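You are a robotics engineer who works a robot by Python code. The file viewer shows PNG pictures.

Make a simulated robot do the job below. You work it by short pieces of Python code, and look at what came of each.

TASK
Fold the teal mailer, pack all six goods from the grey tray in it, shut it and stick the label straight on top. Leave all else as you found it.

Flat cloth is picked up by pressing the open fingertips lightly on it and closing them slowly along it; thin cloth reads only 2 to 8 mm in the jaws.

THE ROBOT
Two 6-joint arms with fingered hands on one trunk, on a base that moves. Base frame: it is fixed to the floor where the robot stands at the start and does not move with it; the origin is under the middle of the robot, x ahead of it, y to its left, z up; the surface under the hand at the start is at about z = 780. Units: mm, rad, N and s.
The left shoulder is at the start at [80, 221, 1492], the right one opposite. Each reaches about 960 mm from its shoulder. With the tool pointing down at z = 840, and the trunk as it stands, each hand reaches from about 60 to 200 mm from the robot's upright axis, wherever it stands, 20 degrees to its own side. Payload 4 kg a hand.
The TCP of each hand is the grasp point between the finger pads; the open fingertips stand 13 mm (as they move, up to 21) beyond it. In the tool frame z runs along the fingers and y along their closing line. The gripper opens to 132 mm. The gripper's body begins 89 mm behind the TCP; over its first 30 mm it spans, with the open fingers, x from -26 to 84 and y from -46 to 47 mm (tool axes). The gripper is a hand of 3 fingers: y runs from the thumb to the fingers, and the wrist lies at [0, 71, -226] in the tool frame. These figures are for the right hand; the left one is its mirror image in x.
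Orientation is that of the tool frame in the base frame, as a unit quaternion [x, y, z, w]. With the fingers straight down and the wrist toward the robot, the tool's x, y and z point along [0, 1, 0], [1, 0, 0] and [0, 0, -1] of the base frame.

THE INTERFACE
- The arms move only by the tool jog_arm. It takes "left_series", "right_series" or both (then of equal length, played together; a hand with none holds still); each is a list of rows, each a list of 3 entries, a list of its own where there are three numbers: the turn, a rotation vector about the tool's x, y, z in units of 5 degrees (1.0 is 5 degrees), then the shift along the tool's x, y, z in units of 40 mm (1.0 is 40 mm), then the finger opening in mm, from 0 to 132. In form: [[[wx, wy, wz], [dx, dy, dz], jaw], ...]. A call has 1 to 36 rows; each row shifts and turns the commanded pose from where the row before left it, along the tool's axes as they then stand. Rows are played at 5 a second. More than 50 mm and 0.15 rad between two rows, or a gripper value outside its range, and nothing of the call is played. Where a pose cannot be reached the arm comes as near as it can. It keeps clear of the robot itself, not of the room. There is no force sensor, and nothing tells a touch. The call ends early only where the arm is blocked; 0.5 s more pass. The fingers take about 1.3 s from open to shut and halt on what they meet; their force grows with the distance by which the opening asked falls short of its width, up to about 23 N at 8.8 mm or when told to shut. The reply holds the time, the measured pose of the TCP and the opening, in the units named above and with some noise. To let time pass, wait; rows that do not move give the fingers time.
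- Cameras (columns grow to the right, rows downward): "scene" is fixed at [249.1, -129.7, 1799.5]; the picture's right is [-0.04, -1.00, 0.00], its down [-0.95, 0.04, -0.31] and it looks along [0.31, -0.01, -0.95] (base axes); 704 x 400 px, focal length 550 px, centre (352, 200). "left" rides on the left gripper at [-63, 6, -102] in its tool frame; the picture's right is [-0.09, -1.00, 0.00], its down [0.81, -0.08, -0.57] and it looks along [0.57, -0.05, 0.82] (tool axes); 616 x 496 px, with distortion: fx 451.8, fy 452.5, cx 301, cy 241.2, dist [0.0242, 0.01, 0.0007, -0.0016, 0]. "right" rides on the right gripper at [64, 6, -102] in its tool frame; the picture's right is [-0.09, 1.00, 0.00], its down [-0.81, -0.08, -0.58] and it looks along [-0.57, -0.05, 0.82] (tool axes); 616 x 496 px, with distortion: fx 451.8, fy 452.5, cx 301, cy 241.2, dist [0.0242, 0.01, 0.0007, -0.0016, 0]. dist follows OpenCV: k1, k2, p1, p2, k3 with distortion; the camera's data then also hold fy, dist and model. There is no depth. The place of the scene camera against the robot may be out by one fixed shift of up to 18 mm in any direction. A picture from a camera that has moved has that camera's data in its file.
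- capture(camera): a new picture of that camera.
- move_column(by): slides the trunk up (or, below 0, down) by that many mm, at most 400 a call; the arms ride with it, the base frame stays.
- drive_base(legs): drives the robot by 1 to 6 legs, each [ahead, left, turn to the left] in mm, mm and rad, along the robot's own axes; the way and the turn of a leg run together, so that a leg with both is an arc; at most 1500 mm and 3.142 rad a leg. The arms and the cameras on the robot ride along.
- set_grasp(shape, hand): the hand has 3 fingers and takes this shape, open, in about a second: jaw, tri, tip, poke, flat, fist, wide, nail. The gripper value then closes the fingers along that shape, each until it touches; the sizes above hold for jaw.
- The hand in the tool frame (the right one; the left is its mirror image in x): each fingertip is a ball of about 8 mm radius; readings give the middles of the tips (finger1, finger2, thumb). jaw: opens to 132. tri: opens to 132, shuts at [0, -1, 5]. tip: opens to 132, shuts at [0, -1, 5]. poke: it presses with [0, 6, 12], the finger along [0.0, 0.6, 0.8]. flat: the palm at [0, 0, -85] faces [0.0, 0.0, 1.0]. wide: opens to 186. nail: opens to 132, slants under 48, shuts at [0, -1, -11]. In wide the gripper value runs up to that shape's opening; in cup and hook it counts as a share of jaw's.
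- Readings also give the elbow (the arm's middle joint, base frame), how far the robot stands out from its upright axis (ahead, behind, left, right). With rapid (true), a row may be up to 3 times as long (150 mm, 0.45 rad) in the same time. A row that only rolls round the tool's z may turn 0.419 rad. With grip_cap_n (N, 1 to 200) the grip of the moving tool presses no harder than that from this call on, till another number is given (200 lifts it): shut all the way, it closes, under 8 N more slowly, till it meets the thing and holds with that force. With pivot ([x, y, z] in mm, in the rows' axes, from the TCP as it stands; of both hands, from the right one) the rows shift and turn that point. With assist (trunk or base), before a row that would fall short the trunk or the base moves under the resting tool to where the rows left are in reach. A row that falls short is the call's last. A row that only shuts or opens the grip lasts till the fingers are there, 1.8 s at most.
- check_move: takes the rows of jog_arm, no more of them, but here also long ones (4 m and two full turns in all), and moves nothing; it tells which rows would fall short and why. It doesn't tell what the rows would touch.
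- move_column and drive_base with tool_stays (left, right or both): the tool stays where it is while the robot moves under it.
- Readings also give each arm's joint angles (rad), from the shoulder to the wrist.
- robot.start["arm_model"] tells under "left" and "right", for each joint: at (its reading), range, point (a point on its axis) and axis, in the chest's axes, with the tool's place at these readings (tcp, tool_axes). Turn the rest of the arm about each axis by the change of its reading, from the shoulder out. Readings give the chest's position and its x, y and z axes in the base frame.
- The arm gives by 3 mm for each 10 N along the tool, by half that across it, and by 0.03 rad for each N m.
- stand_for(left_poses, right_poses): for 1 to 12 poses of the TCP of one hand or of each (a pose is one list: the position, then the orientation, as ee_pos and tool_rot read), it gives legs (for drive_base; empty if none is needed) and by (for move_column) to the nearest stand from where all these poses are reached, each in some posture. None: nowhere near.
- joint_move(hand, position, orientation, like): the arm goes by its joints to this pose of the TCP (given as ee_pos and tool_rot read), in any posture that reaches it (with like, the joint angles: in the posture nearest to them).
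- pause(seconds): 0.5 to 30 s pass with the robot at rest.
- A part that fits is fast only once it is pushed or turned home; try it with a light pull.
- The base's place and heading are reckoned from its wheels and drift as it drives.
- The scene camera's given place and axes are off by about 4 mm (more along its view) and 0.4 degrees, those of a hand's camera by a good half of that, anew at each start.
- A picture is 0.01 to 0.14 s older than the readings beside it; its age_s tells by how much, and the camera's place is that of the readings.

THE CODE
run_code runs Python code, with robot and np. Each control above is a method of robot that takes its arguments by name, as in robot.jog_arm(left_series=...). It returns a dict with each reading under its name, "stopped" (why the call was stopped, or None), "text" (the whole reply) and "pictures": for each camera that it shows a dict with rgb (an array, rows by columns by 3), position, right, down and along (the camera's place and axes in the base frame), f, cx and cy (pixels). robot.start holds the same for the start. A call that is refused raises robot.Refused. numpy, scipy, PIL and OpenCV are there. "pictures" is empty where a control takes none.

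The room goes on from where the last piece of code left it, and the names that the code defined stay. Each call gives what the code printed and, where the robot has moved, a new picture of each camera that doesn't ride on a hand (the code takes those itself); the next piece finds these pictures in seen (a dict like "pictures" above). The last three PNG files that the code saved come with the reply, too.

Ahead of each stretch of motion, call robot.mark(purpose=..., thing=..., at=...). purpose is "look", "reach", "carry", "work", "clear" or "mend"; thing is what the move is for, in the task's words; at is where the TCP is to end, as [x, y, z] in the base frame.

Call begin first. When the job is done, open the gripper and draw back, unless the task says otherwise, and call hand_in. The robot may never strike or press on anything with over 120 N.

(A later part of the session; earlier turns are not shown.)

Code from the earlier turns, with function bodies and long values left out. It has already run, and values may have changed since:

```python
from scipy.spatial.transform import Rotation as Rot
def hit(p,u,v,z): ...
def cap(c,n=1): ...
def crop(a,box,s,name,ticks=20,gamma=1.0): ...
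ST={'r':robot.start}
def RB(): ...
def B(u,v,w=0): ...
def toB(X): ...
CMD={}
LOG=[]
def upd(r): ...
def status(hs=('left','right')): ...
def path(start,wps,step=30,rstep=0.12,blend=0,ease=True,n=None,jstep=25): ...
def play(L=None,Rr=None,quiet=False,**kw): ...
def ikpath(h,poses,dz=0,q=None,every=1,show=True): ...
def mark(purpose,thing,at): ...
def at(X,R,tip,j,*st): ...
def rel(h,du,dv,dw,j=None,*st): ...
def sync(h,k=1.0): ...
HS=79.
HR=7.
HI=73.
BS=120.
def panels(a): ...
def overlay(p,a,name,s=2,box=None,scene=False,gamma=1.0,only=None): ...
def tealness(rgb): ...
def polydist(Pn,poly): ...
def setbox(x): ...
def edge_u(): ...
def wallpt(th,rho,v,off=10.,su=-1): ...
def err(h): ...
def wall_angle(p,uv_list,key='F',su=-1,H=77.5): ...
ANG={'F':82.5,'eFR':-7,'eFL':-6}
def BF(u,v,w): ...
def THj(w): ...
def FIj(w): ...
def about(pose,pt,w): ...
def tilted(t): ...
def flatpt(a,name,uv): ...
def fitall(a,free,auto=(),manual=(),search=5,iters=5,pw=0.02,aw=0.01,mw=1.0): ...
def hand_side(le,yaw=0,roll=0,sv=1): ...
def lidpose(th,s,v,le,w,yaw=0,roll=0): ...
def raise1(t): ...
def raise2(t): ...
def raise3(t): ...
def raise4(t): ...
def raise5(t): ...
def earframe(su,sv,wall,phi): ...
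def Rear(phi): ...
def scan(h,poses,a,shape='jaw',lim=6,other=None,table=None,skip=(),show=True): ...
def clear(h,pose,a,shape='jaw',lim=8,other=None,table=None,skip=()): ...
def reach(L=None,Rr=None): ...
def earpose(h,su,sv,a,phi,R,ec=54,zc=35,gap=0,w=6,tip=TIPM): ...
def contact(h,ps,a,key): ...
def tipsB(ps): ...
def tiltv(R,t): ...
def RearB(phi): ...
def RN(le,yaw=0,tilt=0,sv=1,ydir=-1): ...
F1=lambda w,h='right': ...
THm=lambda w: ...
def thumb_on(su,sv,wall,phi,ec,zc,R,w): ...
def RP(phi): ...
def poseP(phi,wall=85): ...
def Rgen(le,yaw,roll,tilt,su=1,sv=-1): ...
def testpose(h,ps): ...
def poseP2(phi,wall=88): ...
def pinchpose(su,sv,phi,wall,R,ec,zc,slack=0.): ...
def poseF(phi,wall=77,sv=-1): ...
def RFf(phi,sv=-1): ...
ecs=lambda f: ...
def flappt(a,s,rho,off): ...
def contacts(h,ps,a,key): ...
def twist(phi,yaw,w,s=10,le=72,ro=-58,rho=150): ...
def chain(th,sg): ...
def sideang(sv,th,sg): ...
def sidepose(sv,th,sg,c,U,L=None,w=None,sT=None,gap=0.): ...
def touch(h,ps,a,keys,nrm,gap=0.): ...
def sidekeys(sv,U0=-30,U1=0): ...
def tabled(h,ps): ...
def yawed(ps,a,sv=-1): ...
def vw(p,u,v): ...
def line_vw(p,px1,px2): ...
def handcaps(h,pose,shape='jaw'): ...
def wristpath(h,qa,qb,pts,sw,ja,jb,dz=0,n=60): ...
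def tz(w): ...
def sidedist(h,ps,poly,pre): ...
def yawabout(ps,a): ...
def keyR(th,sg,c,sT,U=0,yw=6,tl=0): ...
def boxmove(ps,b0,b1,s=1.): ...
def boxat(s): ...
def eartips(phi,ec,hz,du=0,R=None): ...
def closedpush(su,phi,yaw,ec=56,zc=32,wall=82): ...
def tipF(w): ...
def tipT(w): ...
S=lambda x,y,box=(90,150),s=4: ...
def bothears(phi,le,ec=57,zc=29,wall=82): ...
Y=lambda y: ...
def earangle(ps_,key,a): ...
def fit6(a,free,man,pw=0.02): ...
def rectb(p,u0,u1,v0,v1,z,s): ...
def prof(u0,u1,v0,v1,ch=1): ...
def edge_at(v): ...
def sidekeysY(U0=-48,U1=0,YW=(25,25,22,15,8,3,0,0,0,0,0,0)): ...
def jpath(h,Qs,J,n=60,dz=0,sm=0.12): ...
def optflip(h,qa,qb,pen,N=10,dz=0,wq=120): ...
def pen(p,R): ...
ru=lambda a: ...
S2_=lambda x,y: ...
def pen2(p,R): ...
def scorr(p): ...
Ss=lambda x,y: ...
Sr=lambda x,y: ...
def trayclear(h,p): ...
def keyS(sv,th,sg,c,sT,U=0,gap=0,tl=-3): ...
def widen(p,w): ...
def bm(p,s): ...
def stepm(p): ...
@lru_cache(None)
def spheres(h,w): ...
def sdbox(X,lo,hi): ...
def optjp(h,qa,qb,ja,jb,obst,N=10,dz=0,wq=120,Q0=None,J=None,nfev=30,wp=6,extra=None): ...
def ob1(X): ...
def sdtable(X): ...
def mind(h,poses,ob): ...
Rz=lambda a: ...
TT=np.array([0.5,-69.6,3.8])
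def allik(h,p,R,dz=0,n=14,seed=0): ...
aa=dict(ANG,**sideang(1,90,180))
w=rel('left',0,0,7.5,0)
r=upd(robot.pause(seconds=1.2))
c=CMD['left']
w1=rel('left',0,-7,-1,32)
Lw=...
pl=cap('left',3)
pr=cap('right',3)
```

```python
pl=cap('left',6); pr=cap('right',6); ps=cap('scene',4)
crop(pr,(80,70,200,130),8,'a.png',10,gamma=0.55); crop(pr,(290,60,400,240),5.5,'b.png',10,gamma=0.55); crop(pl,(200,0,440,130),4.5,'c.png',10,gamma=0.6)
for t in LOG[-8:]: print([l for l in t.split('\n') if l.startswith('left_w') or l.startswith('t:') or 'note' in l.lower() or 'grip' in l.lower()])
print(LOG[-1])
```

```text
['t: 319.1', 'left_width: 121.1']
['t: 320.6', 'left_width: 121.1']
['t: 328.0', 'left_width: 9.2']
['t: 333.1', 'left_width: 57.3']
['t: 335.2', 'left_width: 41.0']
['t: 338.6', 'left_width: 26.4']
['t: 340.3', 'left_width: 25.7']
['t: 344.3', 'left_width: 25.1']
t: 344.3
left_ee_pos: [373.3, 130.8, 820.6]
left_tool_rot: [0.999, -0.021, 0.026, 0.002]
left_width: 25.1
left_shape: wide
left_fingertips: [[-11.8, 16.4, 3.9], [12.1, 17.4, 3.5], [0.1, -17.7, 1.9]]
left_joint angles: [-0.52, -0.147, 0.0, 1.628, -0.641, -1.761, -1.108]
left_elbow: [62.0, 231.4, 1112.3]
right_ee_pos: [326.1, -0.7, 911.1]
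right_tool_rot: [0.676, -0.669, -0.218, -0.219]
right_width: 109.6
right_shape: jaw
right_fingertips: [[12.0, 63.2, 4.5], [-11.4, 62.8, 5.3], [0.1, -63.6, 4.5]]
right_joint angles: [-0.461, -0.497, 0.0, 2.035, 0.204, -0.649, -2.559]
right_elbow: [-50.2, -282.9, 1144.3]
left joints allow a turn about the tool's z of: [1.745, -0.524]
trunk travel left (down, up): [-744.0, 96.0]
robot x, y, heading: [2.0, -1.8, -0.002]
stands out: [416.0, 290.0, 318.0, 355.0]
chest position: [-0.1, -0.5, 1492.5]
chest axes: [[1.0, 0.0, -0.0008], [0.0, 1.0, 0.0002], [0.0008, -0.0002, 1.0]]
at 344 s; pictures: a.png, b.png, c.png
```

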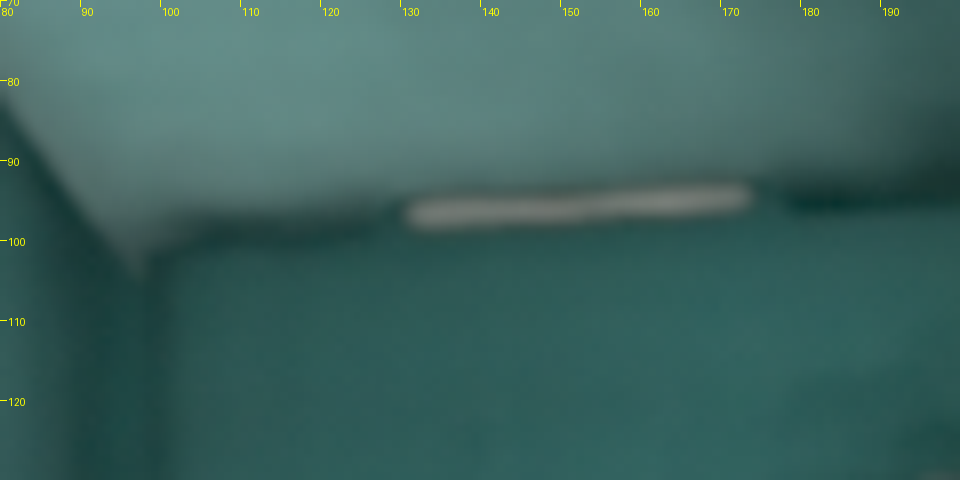

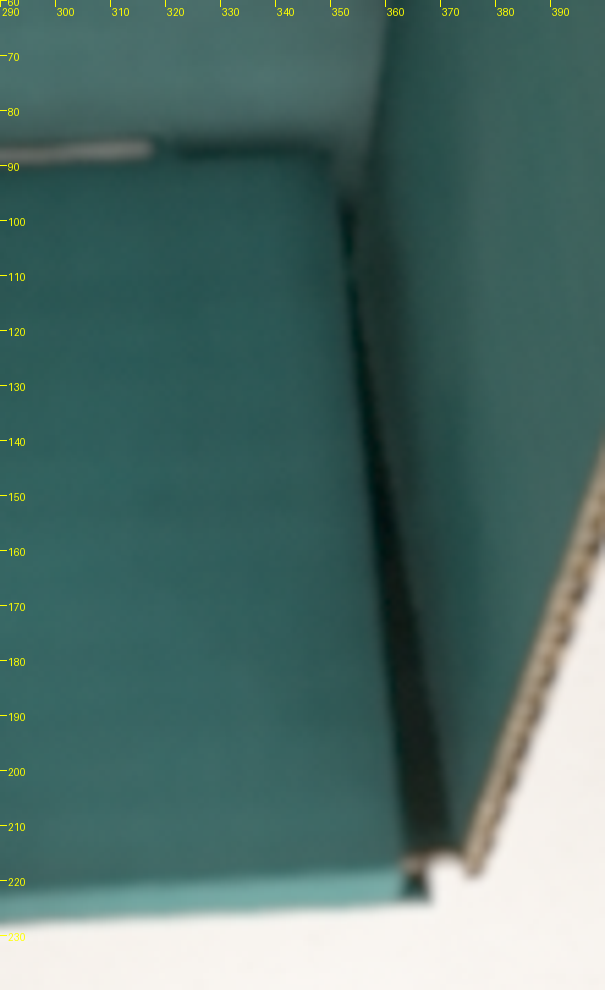

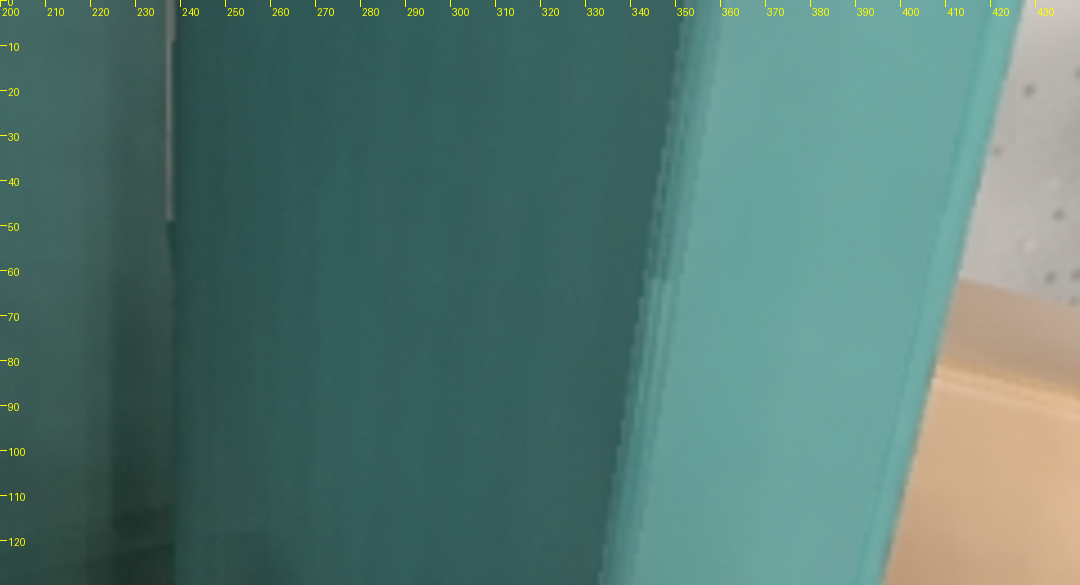

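```python
x,a2=fitall(dict(aa),['B','lid','dL','dR','tuck'],auto=[(ps,True,['lid','dL','dR','tuck'])],search=4,aw=0.1)
setbox(x); ANG.update({k:a2[k] for k in ('B','lid','dL','dR','tuck')})
print('tab',toB(hit(pl,238,49,783)),toB(hit(pr,274,89.5,783)),toB(hit(pr,318,87.5,783)),toB(hit(pr,131,97,783)),toB(hit(pr,174,94.5,783)))
for w in (80,81.5,83):
    print(w,'strip',toB(hit(pl,352,0,780+w)),toB(hit(pl,427.5,0,780+w)),toB(hit(pl,333,128,780+w)),toB(hit(pl,396,128,780+w)),'R',toB(hit(pr,363,218,780+w)),toB(hit(pr,362,223.5,780+w)))
print(toB(pl['position']),toB(pr['position'])); status(['left'])
aa=dict(ANG,**sideang(1,90,165)); aa.update(eFL=89,eBL=89)
overlay(pl,aa,'a.png',1.6); overlay(pr,aa,'b.png',3,(60,40,420,260),gamma=0.7); overlay(ps,aa,'c.png',3.5,(90,190,400,400),scene=True)
```

```text
fit [369.1  15.1  -2.4] {'B': 90.1, 'lid': -2.5, 'dL': 0.7, 'dR': 13.6, 'tuck': -0.9} n 106 rms 0.54 manual []
tab [-30.46  92.23   3.  ] [-30.49  96.99   3.  ] [-56.87  97.49   3.  ] [54.88 96.75  3.  ] [29.23 96.51  3.  ]
80 strip [-58.91 114.47  80.  ] [-59.7  123.27  80.  ] [-42.98 114.4   80.  ] [-43.81 123.13  80.  ] R [-78.78 118.72  80.  ] [-79.12 127.72  80.  ]
81.5 strip [-59.16 114.31  81.5 ] [-59.93 122.88  81.5 ] [-43.64 114.24  81.5 ] [-44.45 122.75  81.5 ] R [-78.24 114.9   81.5 ] [-78.57 123.77  81.5 ]
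83 strip [-59.42 114.15  83.  ] [-60.17 122.5   83.  ] [-44.29 114.08  83.  ] [-45.08 122.37  83.  ] R [-77.69 111.09  83.  ] [-78.02 119.82  83.  ]
[-68.98 108.05 139.5 ] [ -43.35 -129.59  177.7 ]
left B [ -0.61 115.21  40.6 ] err(B) [ 0.68  0.56 -1.9 ] rot err [-0.17  0.01  0.04] w 25.1 wide q [-0.52 -0.15  0.    1.63 -0.64 -1.76 -1.11]
   tipsB [[-12.2, 98.8, 36.1], [11.6, 97.8, 37.8], [-0.4, 132.9, 38.7]]
t 344.3 stopped None chest z 1492.5
at 344 s; pictures: a.png, b.png, c.png
```

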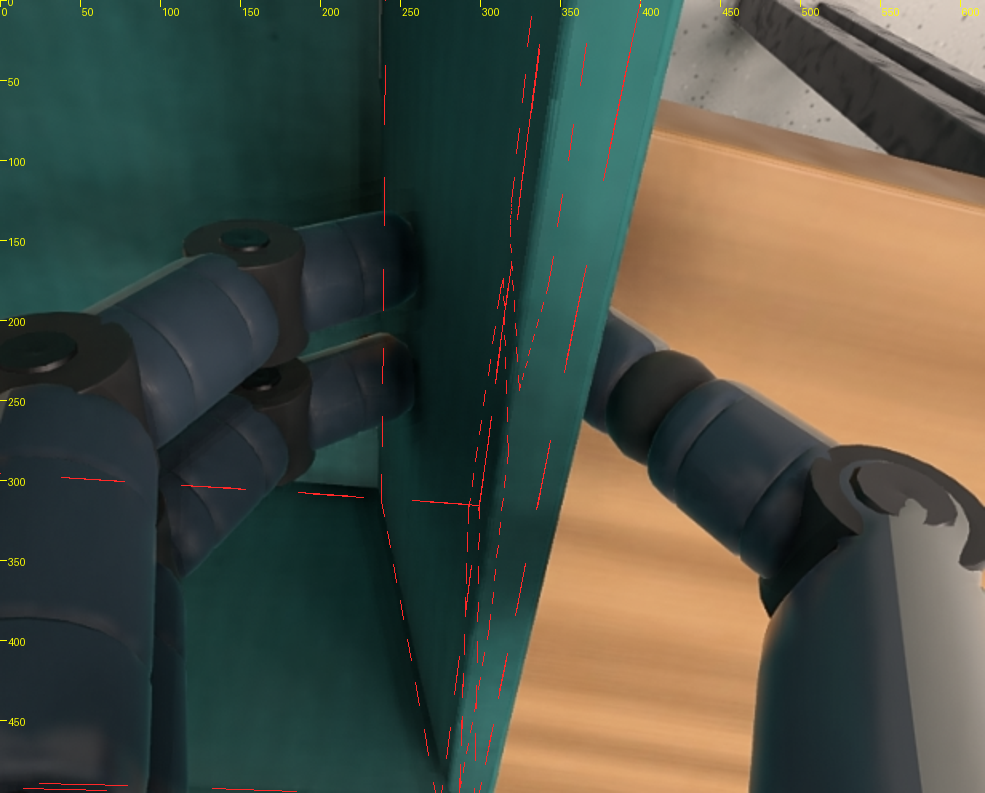

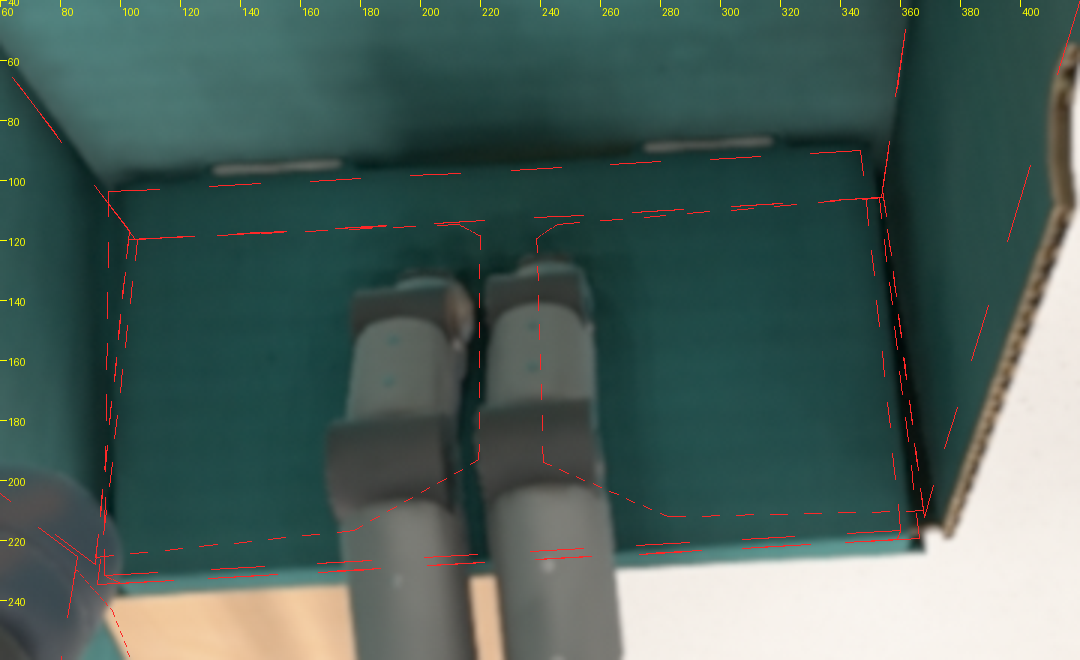

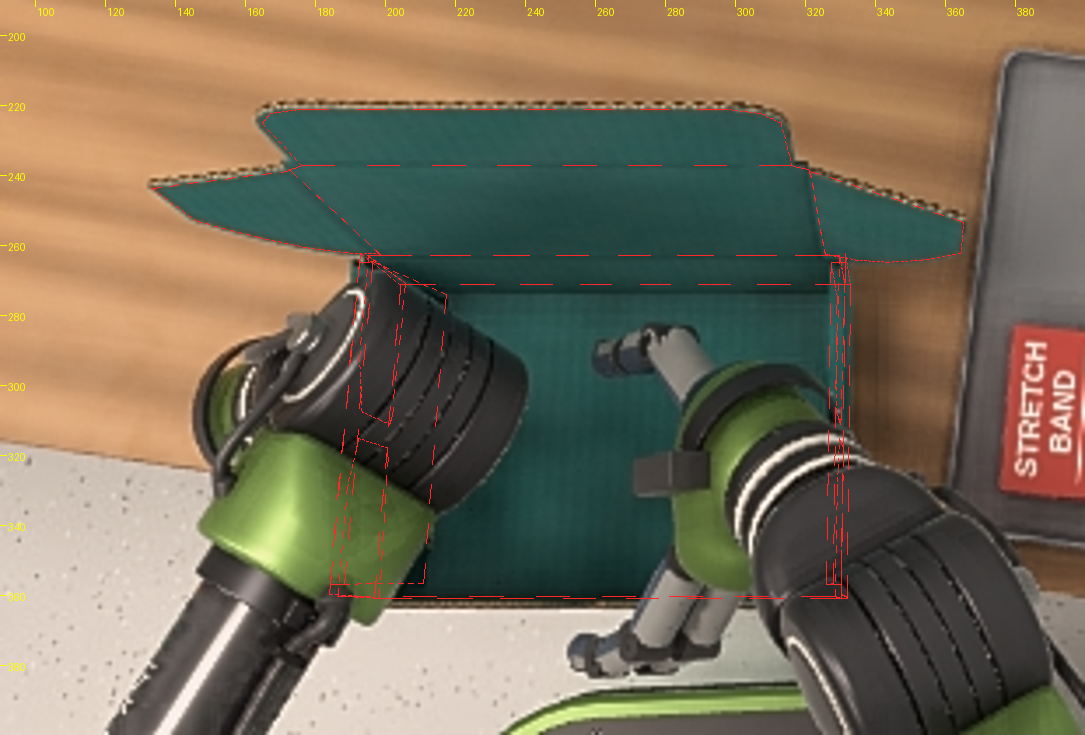

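```python
import re,ast
def parse(t):
    o={}
    for l in t.split('\n'):
        k,_,v=l.partition(': ')
        try: o[k]=ast.literal_eval(v)
        except: o[k]=v
    return o
for i,t in enumerate(LOG):
    o=parse(t)
    if i<40 or 'right_ee_pos' not in o: continue
    R=Rot.from_quat(o['right_tool_rot']).as_matrix(); tp=np.array(o['right_fingertips'])
    if o['right_width']<60 and R[1,1]>0.6: print(i,o['t'],o['right_ee_pos'],'z',np.round(R[:,2],2),'w',o['right_width'],'gap',round(tp[:2,1].mean()-tp[2,1],1),'tz',tp[:,2],o['right_shape'],'| L',o['left_ee_pos'],o['left_width'])
```

```text
41 120.9 [533.3, -5.9, 795.0] z [-0.07  0.78 -0.62] w 0.1 gap 1.2 tz [4.1 3.4 1.3] jaw | L [404.5, 210.0, 796.8] 131.5
42 124.1 [428.6, 40.1, 822.8] z [ 0.19  0.74 -0.64] w 5.3 gap 20.4 tz [2.1 5.3 3.9] jaw | L [400.5, 209.1, 799.1] 130.8
48 144.2 [260.9, 63.5, 808.5] z [ 0.41  0.67 -0.62] w 21.5 gap 38.6 tz [5.6 5.5 4. ] jaw | L [404.3, 207.5, 798.7] 109.1
55 167.3 [359.1, 103.0, 846.5] z [ 0.13  0.33 -0.93] w 51.8 gap 67.2 tz [5.2 5.3 2.8] jaw | L [429.4, 280.7, 798.8] 119.7
56 172.4 [361.6, 103.2, 847.0] z [ 0.12  0.32 -0.94] w 51.4 gap 67.1 tz [4.8 5.1 3. ] jaw | L [463.3, 410.2, 834.4] 101.5
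57 175.3 [360.2, 102.8, 842.6] z [ 0.11  0.3  -0.95] w 48.0 gap 64.4 tz [4.8 4.6 3.4] jaw | L [447.9, 373.0, 800.9] 123.1
58 177.4 [359.3, 102.6, 842.3] z [ 0.11  0.3  -0.95] w 48.1 gap 65.4 tz [4.8 4.6 4.4] jaw | L [450.2, 369.3, 809.9] 150.3
59 179.7 [359.1, 102.3, 842.1] z [ 0.11  0.3  -0.95] w 48.1 gap 65.4 tz [4.8 4.6 4.4] jaw | L [442.4, 350.5, 811.8] 121.3
60 183.3 [361.7, 98.9, 835.1] z [ 0.12  0.26 -0.96] w 38.0 gap 53.8 tz [5.7 4.6 2.9] jaw | L [442.3, 350.1, 811.4] 61.5
61 184.9 [363.5, 91.4, 821.9] z [ 0.16  0.14 -0.98] w 40.2 gap 55.2 tz [5.4 4.1 2.7] jaw | L [442.0, 350.1, 811.5] 61.5
62 188.9 [369.6, -73.9, 820.9] z [ 0.08  0.18 -0.98] w 37.6 gap 50.1 tz [5.  4.5 2.5] jaw | L [363.0, 271.6, 842.4] 100.9
63 192.4 [368.9, -74.7, 820.9] z [ 0.08  0.18 -0.98] w 42.8 gap 55.5 tz [4.5 5.3 2.3] jaw | L [373.6, 176.9, 832.9] 131.9
64 194.6 [368.3, -79.8, 819.1] z [ 0.07  0.18 -0.98] w 32.9 gap 43.8 tz [4.  4.  0.8] jaw | L [373.3, 175.9, 833.2] 131.6
65 197.2 [368.1, -81.1, 820.1] z [ 0.08  0.17 -0.98] w 32.6 gap 41.9 tz [5.  4.7 1.2] jaw | L [378.3, 161.6, 815.6] 117.3
66 202.4 [368.5, -79.7, 818.0] z [ 0.08  0.18 -0.98] w 33.1 gap 41.3 tz [4.2 3.1 1.6] jaw | L [354.2, 260.1, 812.8] 7.0
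67 205.7 [368.6, -79.7, 818.0] z [ 0.08  0.18 -0.98] w 33.1 gap 39.8 tz [4.2 3.1 0.9] jaw | L [387.7, 125.7, 810.6] 7.0
68 207.6 [368.6, -79.7, 817.9] z [ 0.08  0.18 -0.98] w 33.1 gap 39.8 tz [4.2 3.1 0.9] jaw | L [462.1, 212.9, 812.5] 47.8
69 209.9 [368.6, -79.7, 817.9] z [ 0.08  0.18 -0.98] w 33.1 gap 39.8 tz [4.2 3.1 0.9] jaw | L [422.1, 149.6, 811.5] 50.9
70 212.0 [368.6, -79.7, 817.8] z [ 0.08  0.18 -0.98] w 33.1 gap 39.8 tz [4.2 3.1 0.9] jaw | L [410.2, 97.1, 812.5] 91.6
71 214.7 [368.6, -79.7, 817.8] z [ 0.08  0.18 -0.98] w 33.1 gap 39.8 tz [4.2 3.1 0.9] jaw | L [425.2, 170.7, 822.6] 98.1
72 219.1 [369.2, -72.6, 831.8] z [ 0.13  0.3  -0.94] w 37.2 gap 46.2 tz [4.2 3.5 2.2] jaw | L [416.5, 135.7, 824.4] 185.9
73 220.4 [369.4, -73.0, 832.2] z [ 0.13  0.3  -0.94] w 37.1 gap 46.2 tz [4.2 3.5 2.2] jaw | L [416.9, 135.9, 824.6] 177.3
74 224.0 [367.7, -79.5, 819.6] z [ 0.06 -0.   -1.  ] w 16.2 gap 21.5 tz [1.7 2.2 1.4] jaw | L [417.7, 137.2, 817.0] 165.4
75 224.7 [367.7, -80.5, 817.7] z [ 0.06 -0.01 -1.  ] w 16.6 gap 20.5 tz [1.7 2.2 1. ] jaw | L [417.6, 137.1, 817.1] 165.4
76 226.4 [367.0, -82.6, 816.4] z [ 0.06 -0.01 -1.  ] w 40.3 gap 57.5 tz [5.1 6.2 3.8] jaw | L [418.9, 135.9, 817.3] 164.6
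77 228.9 [367.0, -82.9, 817.3] z [ 0.06 -0.01 -1.  ] w 16.1 gap 25.2 tz [4.6 3.8 2.3] jaw | L [419.1, 136.1, 817.2] 164.4
78 233.6 [367.1, -82.5, 817.3] z [ 0.06 -0.01 -1.  ] w 14.4 gap 23.0 tz [3.5 3.8 1.6] jaw | L [272.6, 11.5, 889.7] 120.6
79 235.0 [367.1, -82.6, 817.3] z [ 0.06 -0.01 -1.  ] w 14.3 gap 23.0 tz [3.5 3.8 1.6] jaw | L [264.7, -26.0, 879.6] 120.6
80 236.3 [366.9, -82.8, 817.0] z [ 0.06 -0.01 -1.  ] w 13.9 gap 23.0 tz [3.5 3.8 1.6] jaw | L [262.9, -32.9, 871.0] 120.5
81 237.3 [366.7, -83.0, 817.4] z [ 0.06 -0.01 -1.  ] w 10.6 gap 22.2 tz [4.8 3.8 1.9] jaw | L [264.0, -29.7, 869.7] 120.6
82 238.3 [366.7, -82.7, 817.5] z [ 0.06 -0.01 -1.  ] w 11.6 gap 23.2 tz [4.8 4.7 2.5] jaw | L [264.4, -29.3, 869.5] 121.2
83 239.9 [367.2, -82.1, 817.3] z [ 0.06 -0.01 -1.  ] w 10.6 gap 24.4 tz [4.7 4.7 3. ] jaw | L [265.1, -24.9, 869.5] 119.9
84 241.0 [367.5, -82.5, 817.3] z [ 0.06 -0.01 -1.  ] w 10.6 gap 24.4 tz [4.7 4.7 3. ] jaw | L [264.2, -22.7, 876.6] 121.8
85 243.1 [367.7, -82.3, 817.3] z [ 0.06 -0.01 -1.  ] w 29.5 gap 46.7 tz [5.  4.7 3.9] jaw | L [264.4, -22.7, 876.7] 120.1
86 244.1 [367.1, -82.1, 816.0] z [ 0.06 -0.01 -1.  ] w 22.9 gap 36.3 tz [3.8 5.5 2.1] jaw | L [264.5, -22.8, 876.7] 120.1
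87 246.2 [367.1, -82.1, 816.0] z [ 0.06 -0.01 -1.  ] w 13.8 gap 23.4 tz [3.8 3.4 3.2] jaw | L [264.4, -22.7, 876.7] 120.8
88 247.6 [368.5, -82.9, 815.5] z [ 0.06 -0.01 -1.  ] w 8.4 gap 22.2 tz [4.  4.8 4.1] jaw | L [264.6, -26.7, 871.1] 121.0
89 248.4 [368.5, -83.0, 815.0] z [ 0.06 -0.01 -1.  ] w 8.8 gap 20.0 tz [4.7 3.7 2.8] jaw | L [265.0, -26.6, 871.1] 121.1
90 249.2 [368.5, -82.7, 815.6] z [ 0.06 -0.01 -1.  ] w 8.2 gap 21.6 tz [5.2 4.4 3. ] jaw | L [265.0, -24.2, 872.0] 119.3
91 250.4 [368.1, -83.1, 815.7] z [ 0.06 -0.01 -1.  ] w 8.0 gap 23.4 tz [5.2 4.4 4.3] jaw | L [265.4, -27.5, 868.8] 119.7
92 252.2 [366.5, -84.0, 815.7] z [ 0.06 -0.01 -1.  ] w 7.2 gap 23.2 tz [3.5 5.  4.3] jaw | L [263.5, -30.8, 868.8] 120.3
93 256.5 [367.9, -82.4, 816.4] z [ 0.06 -0.01 -1.  ] w 7.8 gap 21.8 tz [4.6 5.  3. ] jaw | L [262.8, -27.3, 881.6] 119.9
94 258.3 [367.8, -82.5, 816.2] z [ 0.06 -0.01 -1.  ] w 28.8 gap 47.2 tz [4.8 5.7 3. ] jaw | L [262.5, -27.2, 881.6] 119.8
106 299.6 [370.9, -74.5, 848.8] z [ 0.14  0.44 -0.89] w 52.5 gap 69.6 tz [4.8 4.7 4. ] jaw | L [409.6, 135.2, 813.1] 162.6
107 303.7 [367.5, -87.0, 814.7] z [ 0.06 -0.01 -1.  ] w 20.1 gap 28.0 tz [2.7 1.6 1.7] jaw | L [409.6, 136.2, 812.3] 160.8
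108 304.9 [367.3, -87.0, 814.7] z [ 0.06 -0.01 -1.  ] w 13.4 gap 20.4 tz [3.  3.2 1.9] jaw | L [409.4, 138.2, 813.2] 161.2
109 307.6 [363.3, -105.0, 814.5] z [ 0.06 -0.   -1.  ] w 13.0 gap 21.6 tz [3.3 3.2 2.5] jaw | L [372.4, 121.9, 813.6] 161.1
110 311.8 [363.5, -102.6, 814.7] z [ 0.06  0.   -1.  ] w 13.3 gap 20.6 tz [2.4 3.5 2. ] jaw | L [253.7, -71.5, 880.2] 121.2
111 312.6 [363.4, -102.6, 814.9] z [ 0.06 -0.   -1.  ] w 12.8 gap 22.1 tz [3.6 2.3 1.9] jaw | L [253.6, -71.4, 880.3] 121.1
112 314.7 [363.1, -102.7, 815.1] z [ 0.06  0.   -1.  ] w 10.7 gap 22.5 tz [3.6 4.8 2.4] jaw | L [252.1, -64.6, 871.4] 119.3
113 315.4 [363.7, -104.3, 815.4] z [ 0.06 -0.   -1.  ] w 10.7 gap 22.5 tz [3.6 4.8 2.4] jaw | L [253.2, -66.3, 870.0] 120.3
114 317.4 [363.5, -104.4, 815.6] z [ 0.06 -0.   -1.  ] w 10.6 gap 22.5 tz [3.6 4.8 2.4] jaw | L [254.1, -66.4, 868.9] 122.1
115 319.1 [364.0, -104.2, 815.8] z [ 0.06  0.   -1.  ] w 9.5 gap 22.5 tz [3.6 4.8 2.4] jaw | L [255.4, -64.5, 882.9] 121.1
116 320.6 [364.2, -104.2, 815.3] z [ 0.06  0.   -1.  ] w 28.4 gap 46.4 tz [5.7 5.  4.1] jaw | L [254.9, -64.8, 882.4] 121.1
at 344 s; pictures: none, as the robot has not moved
```

```python
def about(ps,X,Rm): return [X+Rm@(ps[0]-X),Rm@ps[1],ps[2]]
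c=CMD['left']; c0=[c[0]-[0,0,2.0],c[1],0]; Xc=B(0,120,1.5)
w=about(c0,Xc,ru(-9)); print(toB(w[0]),RB().T@w[1][:,2])
mark('mend','mailer left side wall, lean it to free the tabs',w[0])
Lw=path(c,[w],step=4,rstep=0.05,ease=False); ikpath('left',Lw)
play(L=Lw+[w]*4)
pl=cap('left',3); pr=cap('right',3); print(ST['r']['left_fingertips'])
crop(pl,(150,0,480,496),1.8,'a.png'); crop(pr,(60,40,420,260),3,'b.png',gamma=0.7)
```

```text
[ -1.29 120.81  40.86] [ 0.05 -0.16 -0.99]
left ik err max 0.0 at 3 min [-0.49 -0.18  0.    1.63 -0.61 -1.73 -1.2 ] max [-0.39 -0.15  0.    1.68 -0.52 -1.65 -1.13] end [-0.39 -0.18  0.    1.68 -0.52 -1.65 -1.2 ]
left B [  0.63 121.36  40.1 ] err(B) [ 1.92  0.55 -0.76] rot err [0.11 0.06 0.03] w 17.3 wide q [-0.4  -0.19  0.    1.69 -0.53 -1.65 -1.19]
   tipsB [[-11.4, 110.1, 38.6], [12.8, 110.2, 40.0], [0.7, 130.5, 39.1]]
t 346.0 stopped None chest z 1492.5
[[-12.2, 10.9, 2.6], [12.1, 11.0, 2.4], [0.1, -9.2, -0.4]]
at 346 s; pictures: scene, a.png, b.png
```

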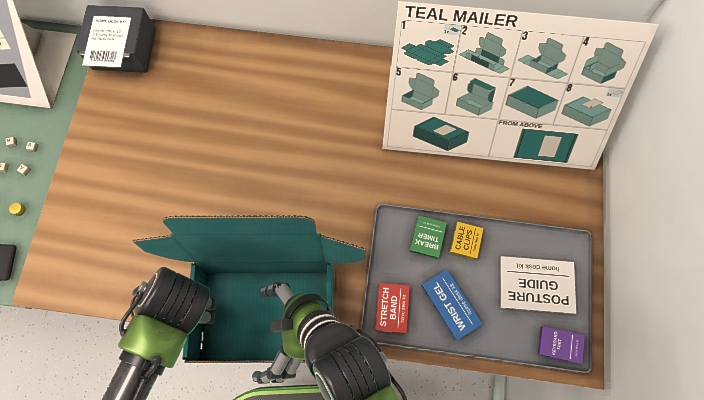

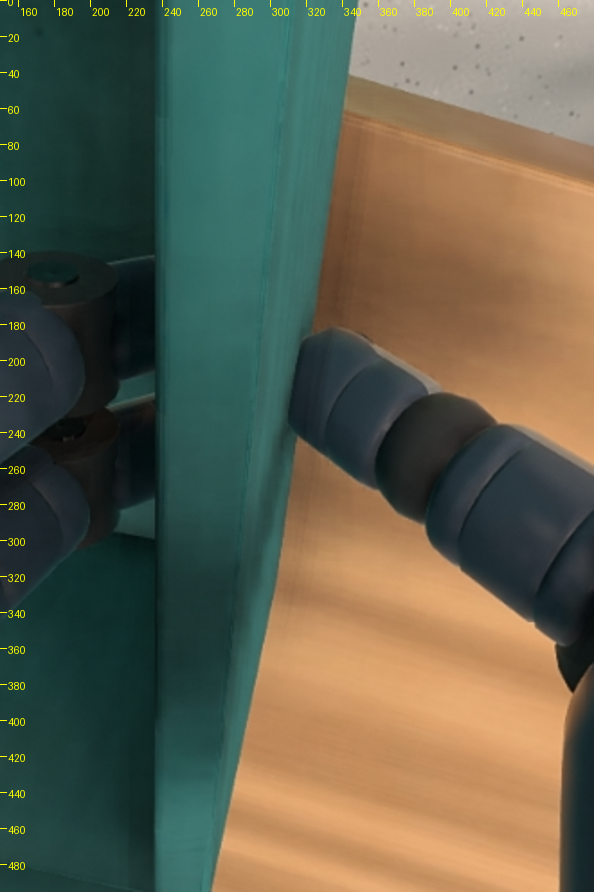

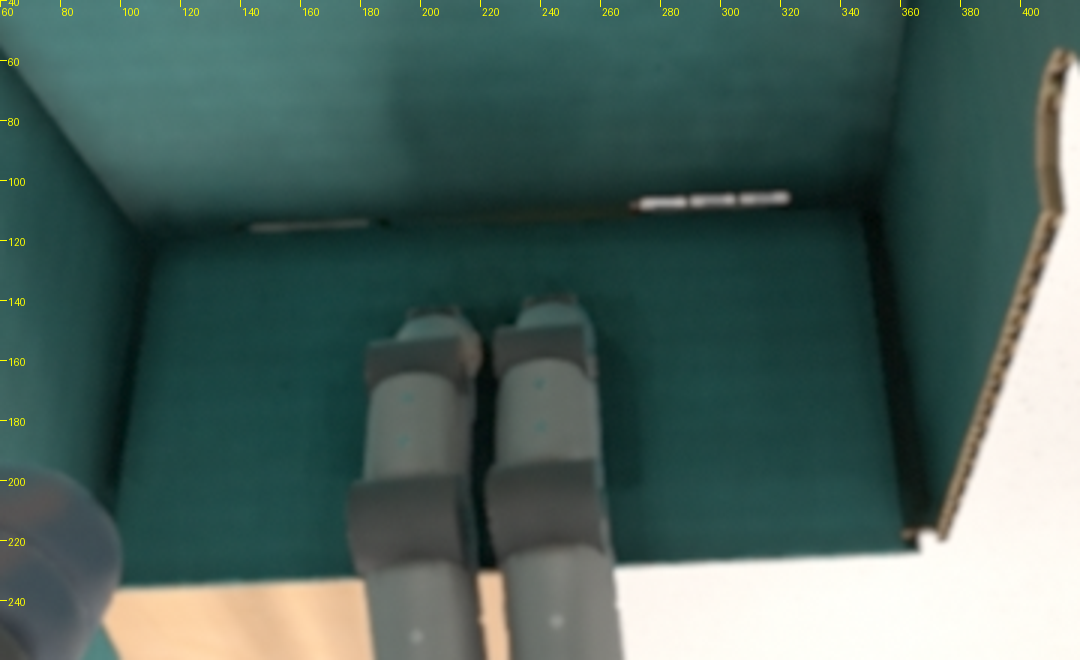

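```python
ps=cap('scene',4)
ANG.update(sideang(1,90,180)); ANG.update(eFL=90,eBL=90)
x,a2=fitall(dict(ANG),['B','lid','dL','dR','tuck'],auto=[(ps,True,['lid','dL','dR','tuck'])],search=4,aw=0.1)
setbox(x); ANG.update({k:a2[k] for k in ('B','lid','dL','dR','tuck')})
for w in (81.5,83): print(w,'strip',toB(hit(pl,236,0,780+w)),toB(hit(pl,313,0,780+w)),toB(hit(pl,236,480,780+w)),toB(hit(pl,263,480,780+w)))
print('foot',toB(hit(pl,348,0,780)),toB(hit(pl,302,330,780)), 'cam',toB(pl['position'])); status(['left'])
overlay(pl,ANG,'a.png',1.6); overlay(pr,ANG,'b.png',3,(60,40,420,260),gamma=0.7); overlay(ps,ANG,'c.png',3.5,(90,190,400,400),scene=True)
```

```text
fit [370.4  15.6  -2. ] {'B': 89.8, 'lid': -3.0, 'dL': 0.0, 'dR': 13.7, 'tuck': -0.6} n 118 rms 0.6 manual []
81.5 strip [-57.97 113.68  81.5 ] [-59.01 122.68  81.5 ] [ 62.71 113.43  81.5 ] [ 59.48 121.02  81.5 ]
83 strip [-58.26 114.1   83.  ] [-59.28 122.86  83.  ] [ 59.26 113.85  83.  ] [ 56.11 121.24  83.  ]
foot [-45.59 122.4    0.  ] [ 90.23 121.56   0.  ] cam [-69.21 129.61 138.8 ]
left B [  0.14 120.75  40.1 ] err(B) [ 1.92  0.54 -0.76] rot err [0.11 0.06 0.03] w 17.3 wide q [-0.4  -0.19  0.    1.69 -0.53 -1.65 -1.19]
   tipsB [[-12.0, 109.6, 38.6], [12.3, 109.5, 40.0], [0.3, 129.9, 39.1]]
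t 346.0 stopped None chest z 1492.5
at 346 s; pictures: a.png, b.png, c.png
```

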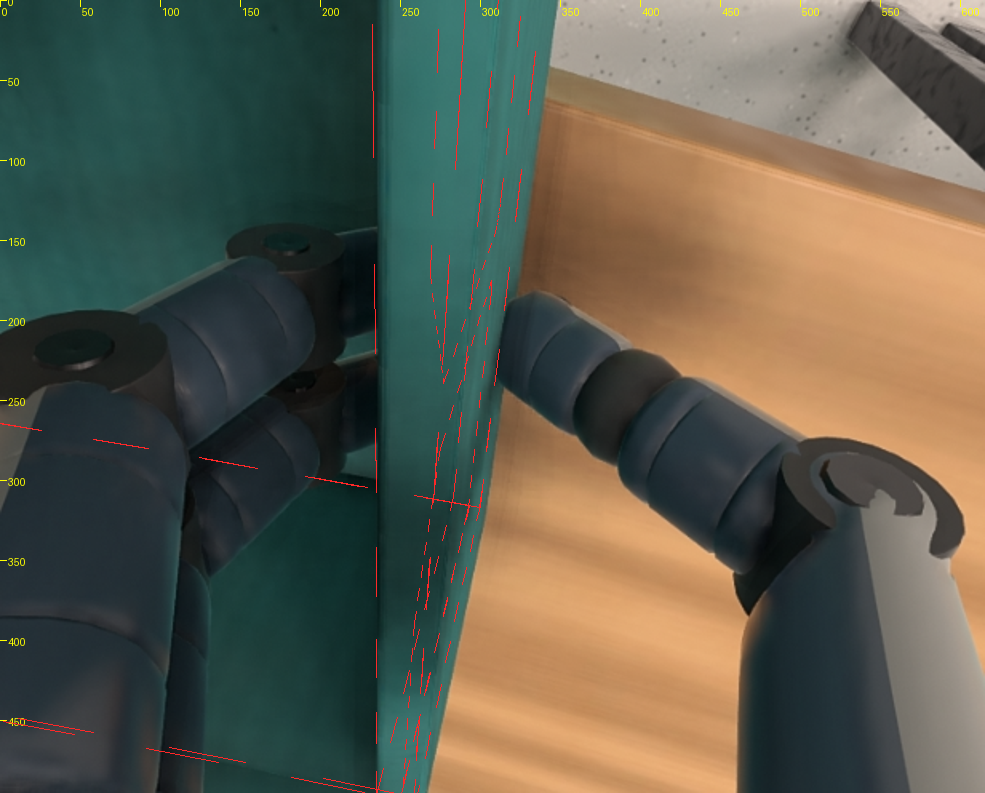

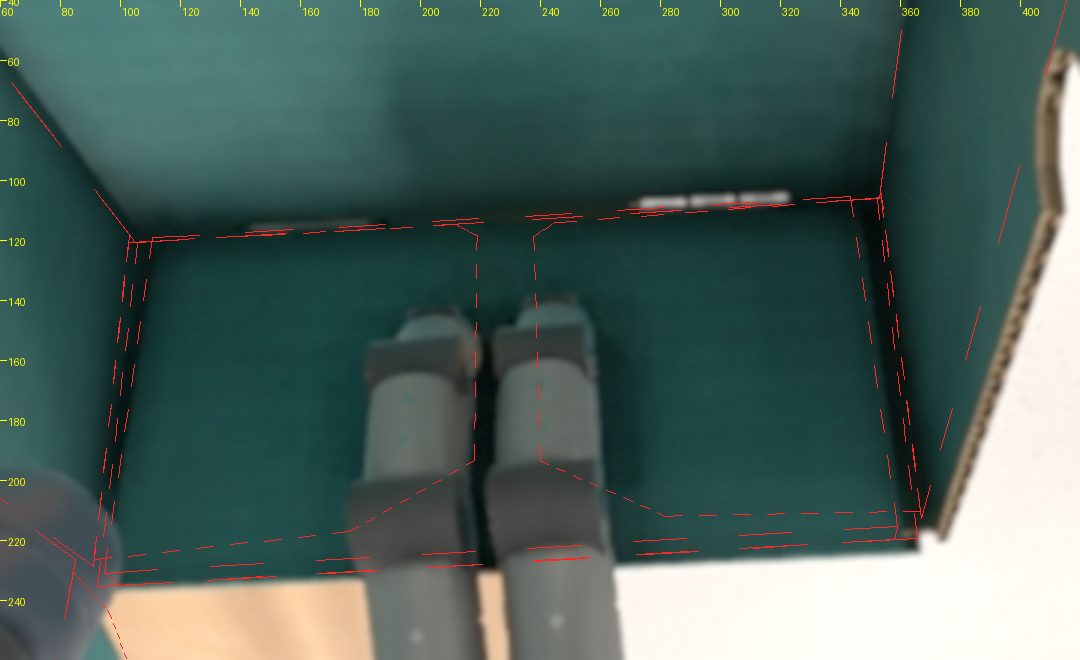

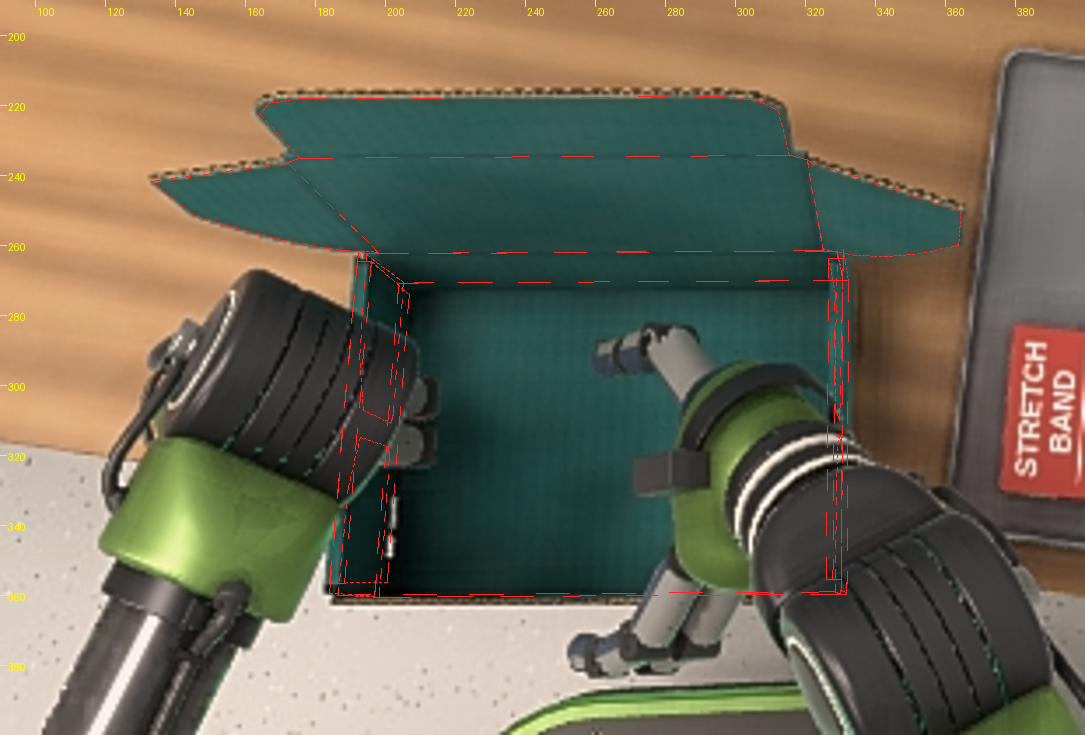

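```python
b0=np.array([369.8,15.6,-2.0]); b1=np.array([430,45,-10.]); setbox(b0)
cl=CMD['left']; cl1=about(cl,B(0,119.5,38),ru(9)); 
# poses in box axes
def inbox(ps): return [toB(ps[0]),RB().T@ps[1],ps[2]]
def outbox(ps): return [B(*ps[0]),RB()@ps[1],ps[2]]
Rp=Rz(20)@RN(51,sv=1); hov=at(B(-48,113,100),Rp,TT,120); hov0=at(B(-52,75,108),Rz(17)@RN(48,sv=1),TT,120)
N=13
Lb=[inbox(p) for p in path(cl,[cl1],n=N)]; Rb=[inbox(p) for p in path(CMD['right'],[hov0,hov],n=N,blend=0.8)]
sN=np.array([np.linalg.norm(p[0]-b0*[1,1,0]) for p in path([b0*[1,1,0],np.eye(3),0],[[b0*[1,1,0]+[1,0,0],np.eye(3),0]],n=N-2)]); sN=np.r_[sN,1,1]
L=[];Rr=[];worst=[]
for s,l,r in zip(sN,Lb,Rb):
    setbox(b0+(b1-b0)*s); L.append(outbox(l)); Rr.append(outbox(r))
    worst.append(clear('right',Rr[-1],ANG,lim=12,other=('left',[L[-1][0],L[-1][1],4]))[:2])
for w in worst: print(w)
setbox(b0); ikpath('left',L); Qr,_=ikpath('right',Rr); print(np.round(Qr[:,4:].T,2)); print(reach(L,Rr))
```

```text
[]
[]
[]
[]
[]
[]
[(22.2, 'thd', 'Of2p'), (25.6, 'thd', 'Of2m')]
[(15.4, 'thd', 'Of2p'), (20.7, 'thd', 'Of2m')]
[(12.1, 'thd', 'Of2p'), (19.1, 'thm', 'Of2p')]
[(12.9, 'thd', 'Of2p'), (13.6, 'thm', 'Of2p')]
[(10.0, 'thm', 'Of2p'), (11.0, 'thd', 'Of2p')]
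[(9.2, 'thm', 'Of2p'), (9.9, 'thd', 'iL')]
[(8.9, 'thm', 'Of2p'), (9.4, 'thd', 'rL')]
left ik err max 0.0 at 11 min [-0.39 -0.18  0.    1.48 -0.69 -1.65 -1.36] max [-0.33 -0.01  0.    1.68 -0.52 -1.55 -1.2 ] end [-0.34 -0.01  0.    1.48 -0.69 -1.56 -1.35]
right ik err max 0.0 at 11 min [-0.71 -0.48  0.    1.62  0.22 -0.66 -2.63] max [-0.45 -0.21  0.    2.02  0.51 -0.39 -2.49] end [-0.71 -0.21  0.    1.62  0.51 -0.39 -2.63]
[[ 0.22  0.22  0.23  0.24  0.25  0.27  0.29  0.33  0.38  0.41  0.46  0.5   0.51]
 [-0.66 -0.65 -0.63 -0.6  -0.57 -0.53 -0.5  -0.47 -0.44 -0.41 -0.4  -0.4  -0.39]
 [-2.57 -2.56 -2.54 -2.52 -2.51 -2.5  -2.49 -2.5  -2.53 -2.55 -2.59 -2.62 -2.63]]
True
at 346 s; pictures: scene
```

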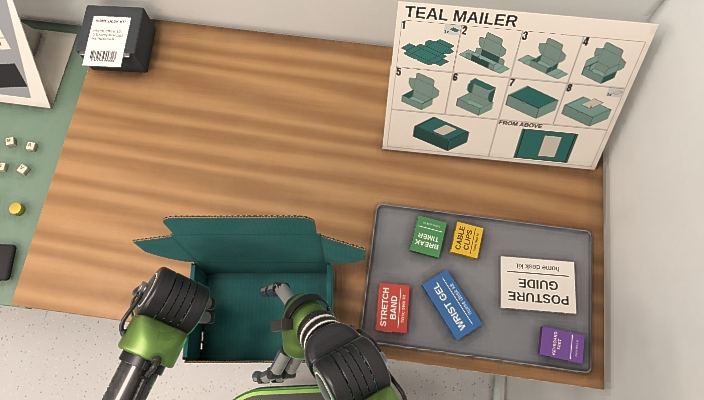

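```python
mark('carry','mailer, slide fully onto the table',L[-1][0])
play(L,Rr,quiet=True); setbox(b1); status()
pl=cap('left',3); pr=cap('right',3); ps=cap('scene',4)
x,a2=fitall(dict(ANG),['B','lid','dL','dR','tuck'],auto=[(ps,True,['lid','dL','dR','tuck'])],search=5,aw=0.1)
overlay(pl,ANG,'a.png',1.6); overlay(pr,ANG,'b.png',1.6); overlay(ps,ANG,'c.png',3.5,(80,150,390,360),scene=True)
```

```text
left B [ -0.03 122.25  38.9 ] err(B) [ 1.11  2.45 -2.04] rot err [ 0.05 -0.16  0.12] w 12.3 wide q [-0.34 -0.02  0.    1.5  -0.69 -1.56 -1.35]
   tipsB [[-11.7, 113.8, 34.9], [12.3, 112.3, 37.3], [-1.1, 133.4, 37.0]]
right B [-112.91   87.52  105.  ] err(B) [-0.41  0.81  2.22] rot err [ 0.21 -0.02 -0.24] w 117.7 jaw q [-0.72 -0.23  0.    1.64  0.47 -0.38 -2.59]
   tipsB [[-175.6, 60.9, 92.4], [-180.9, 74.8, 111.0], [-49.0, 114.1, 102.9]]
t 349.9 stopped None chest z 1491.5
fit [418.5  49.2 -12.5] {'B': 89.7, 'lid': -4.2, 'dL': -4.3, 'dR': -21.1, 'tuck': 0.1} n 88 rms 1.05 manual []
at 350 s; pictures: scene, a.png, b.png, c.png
```

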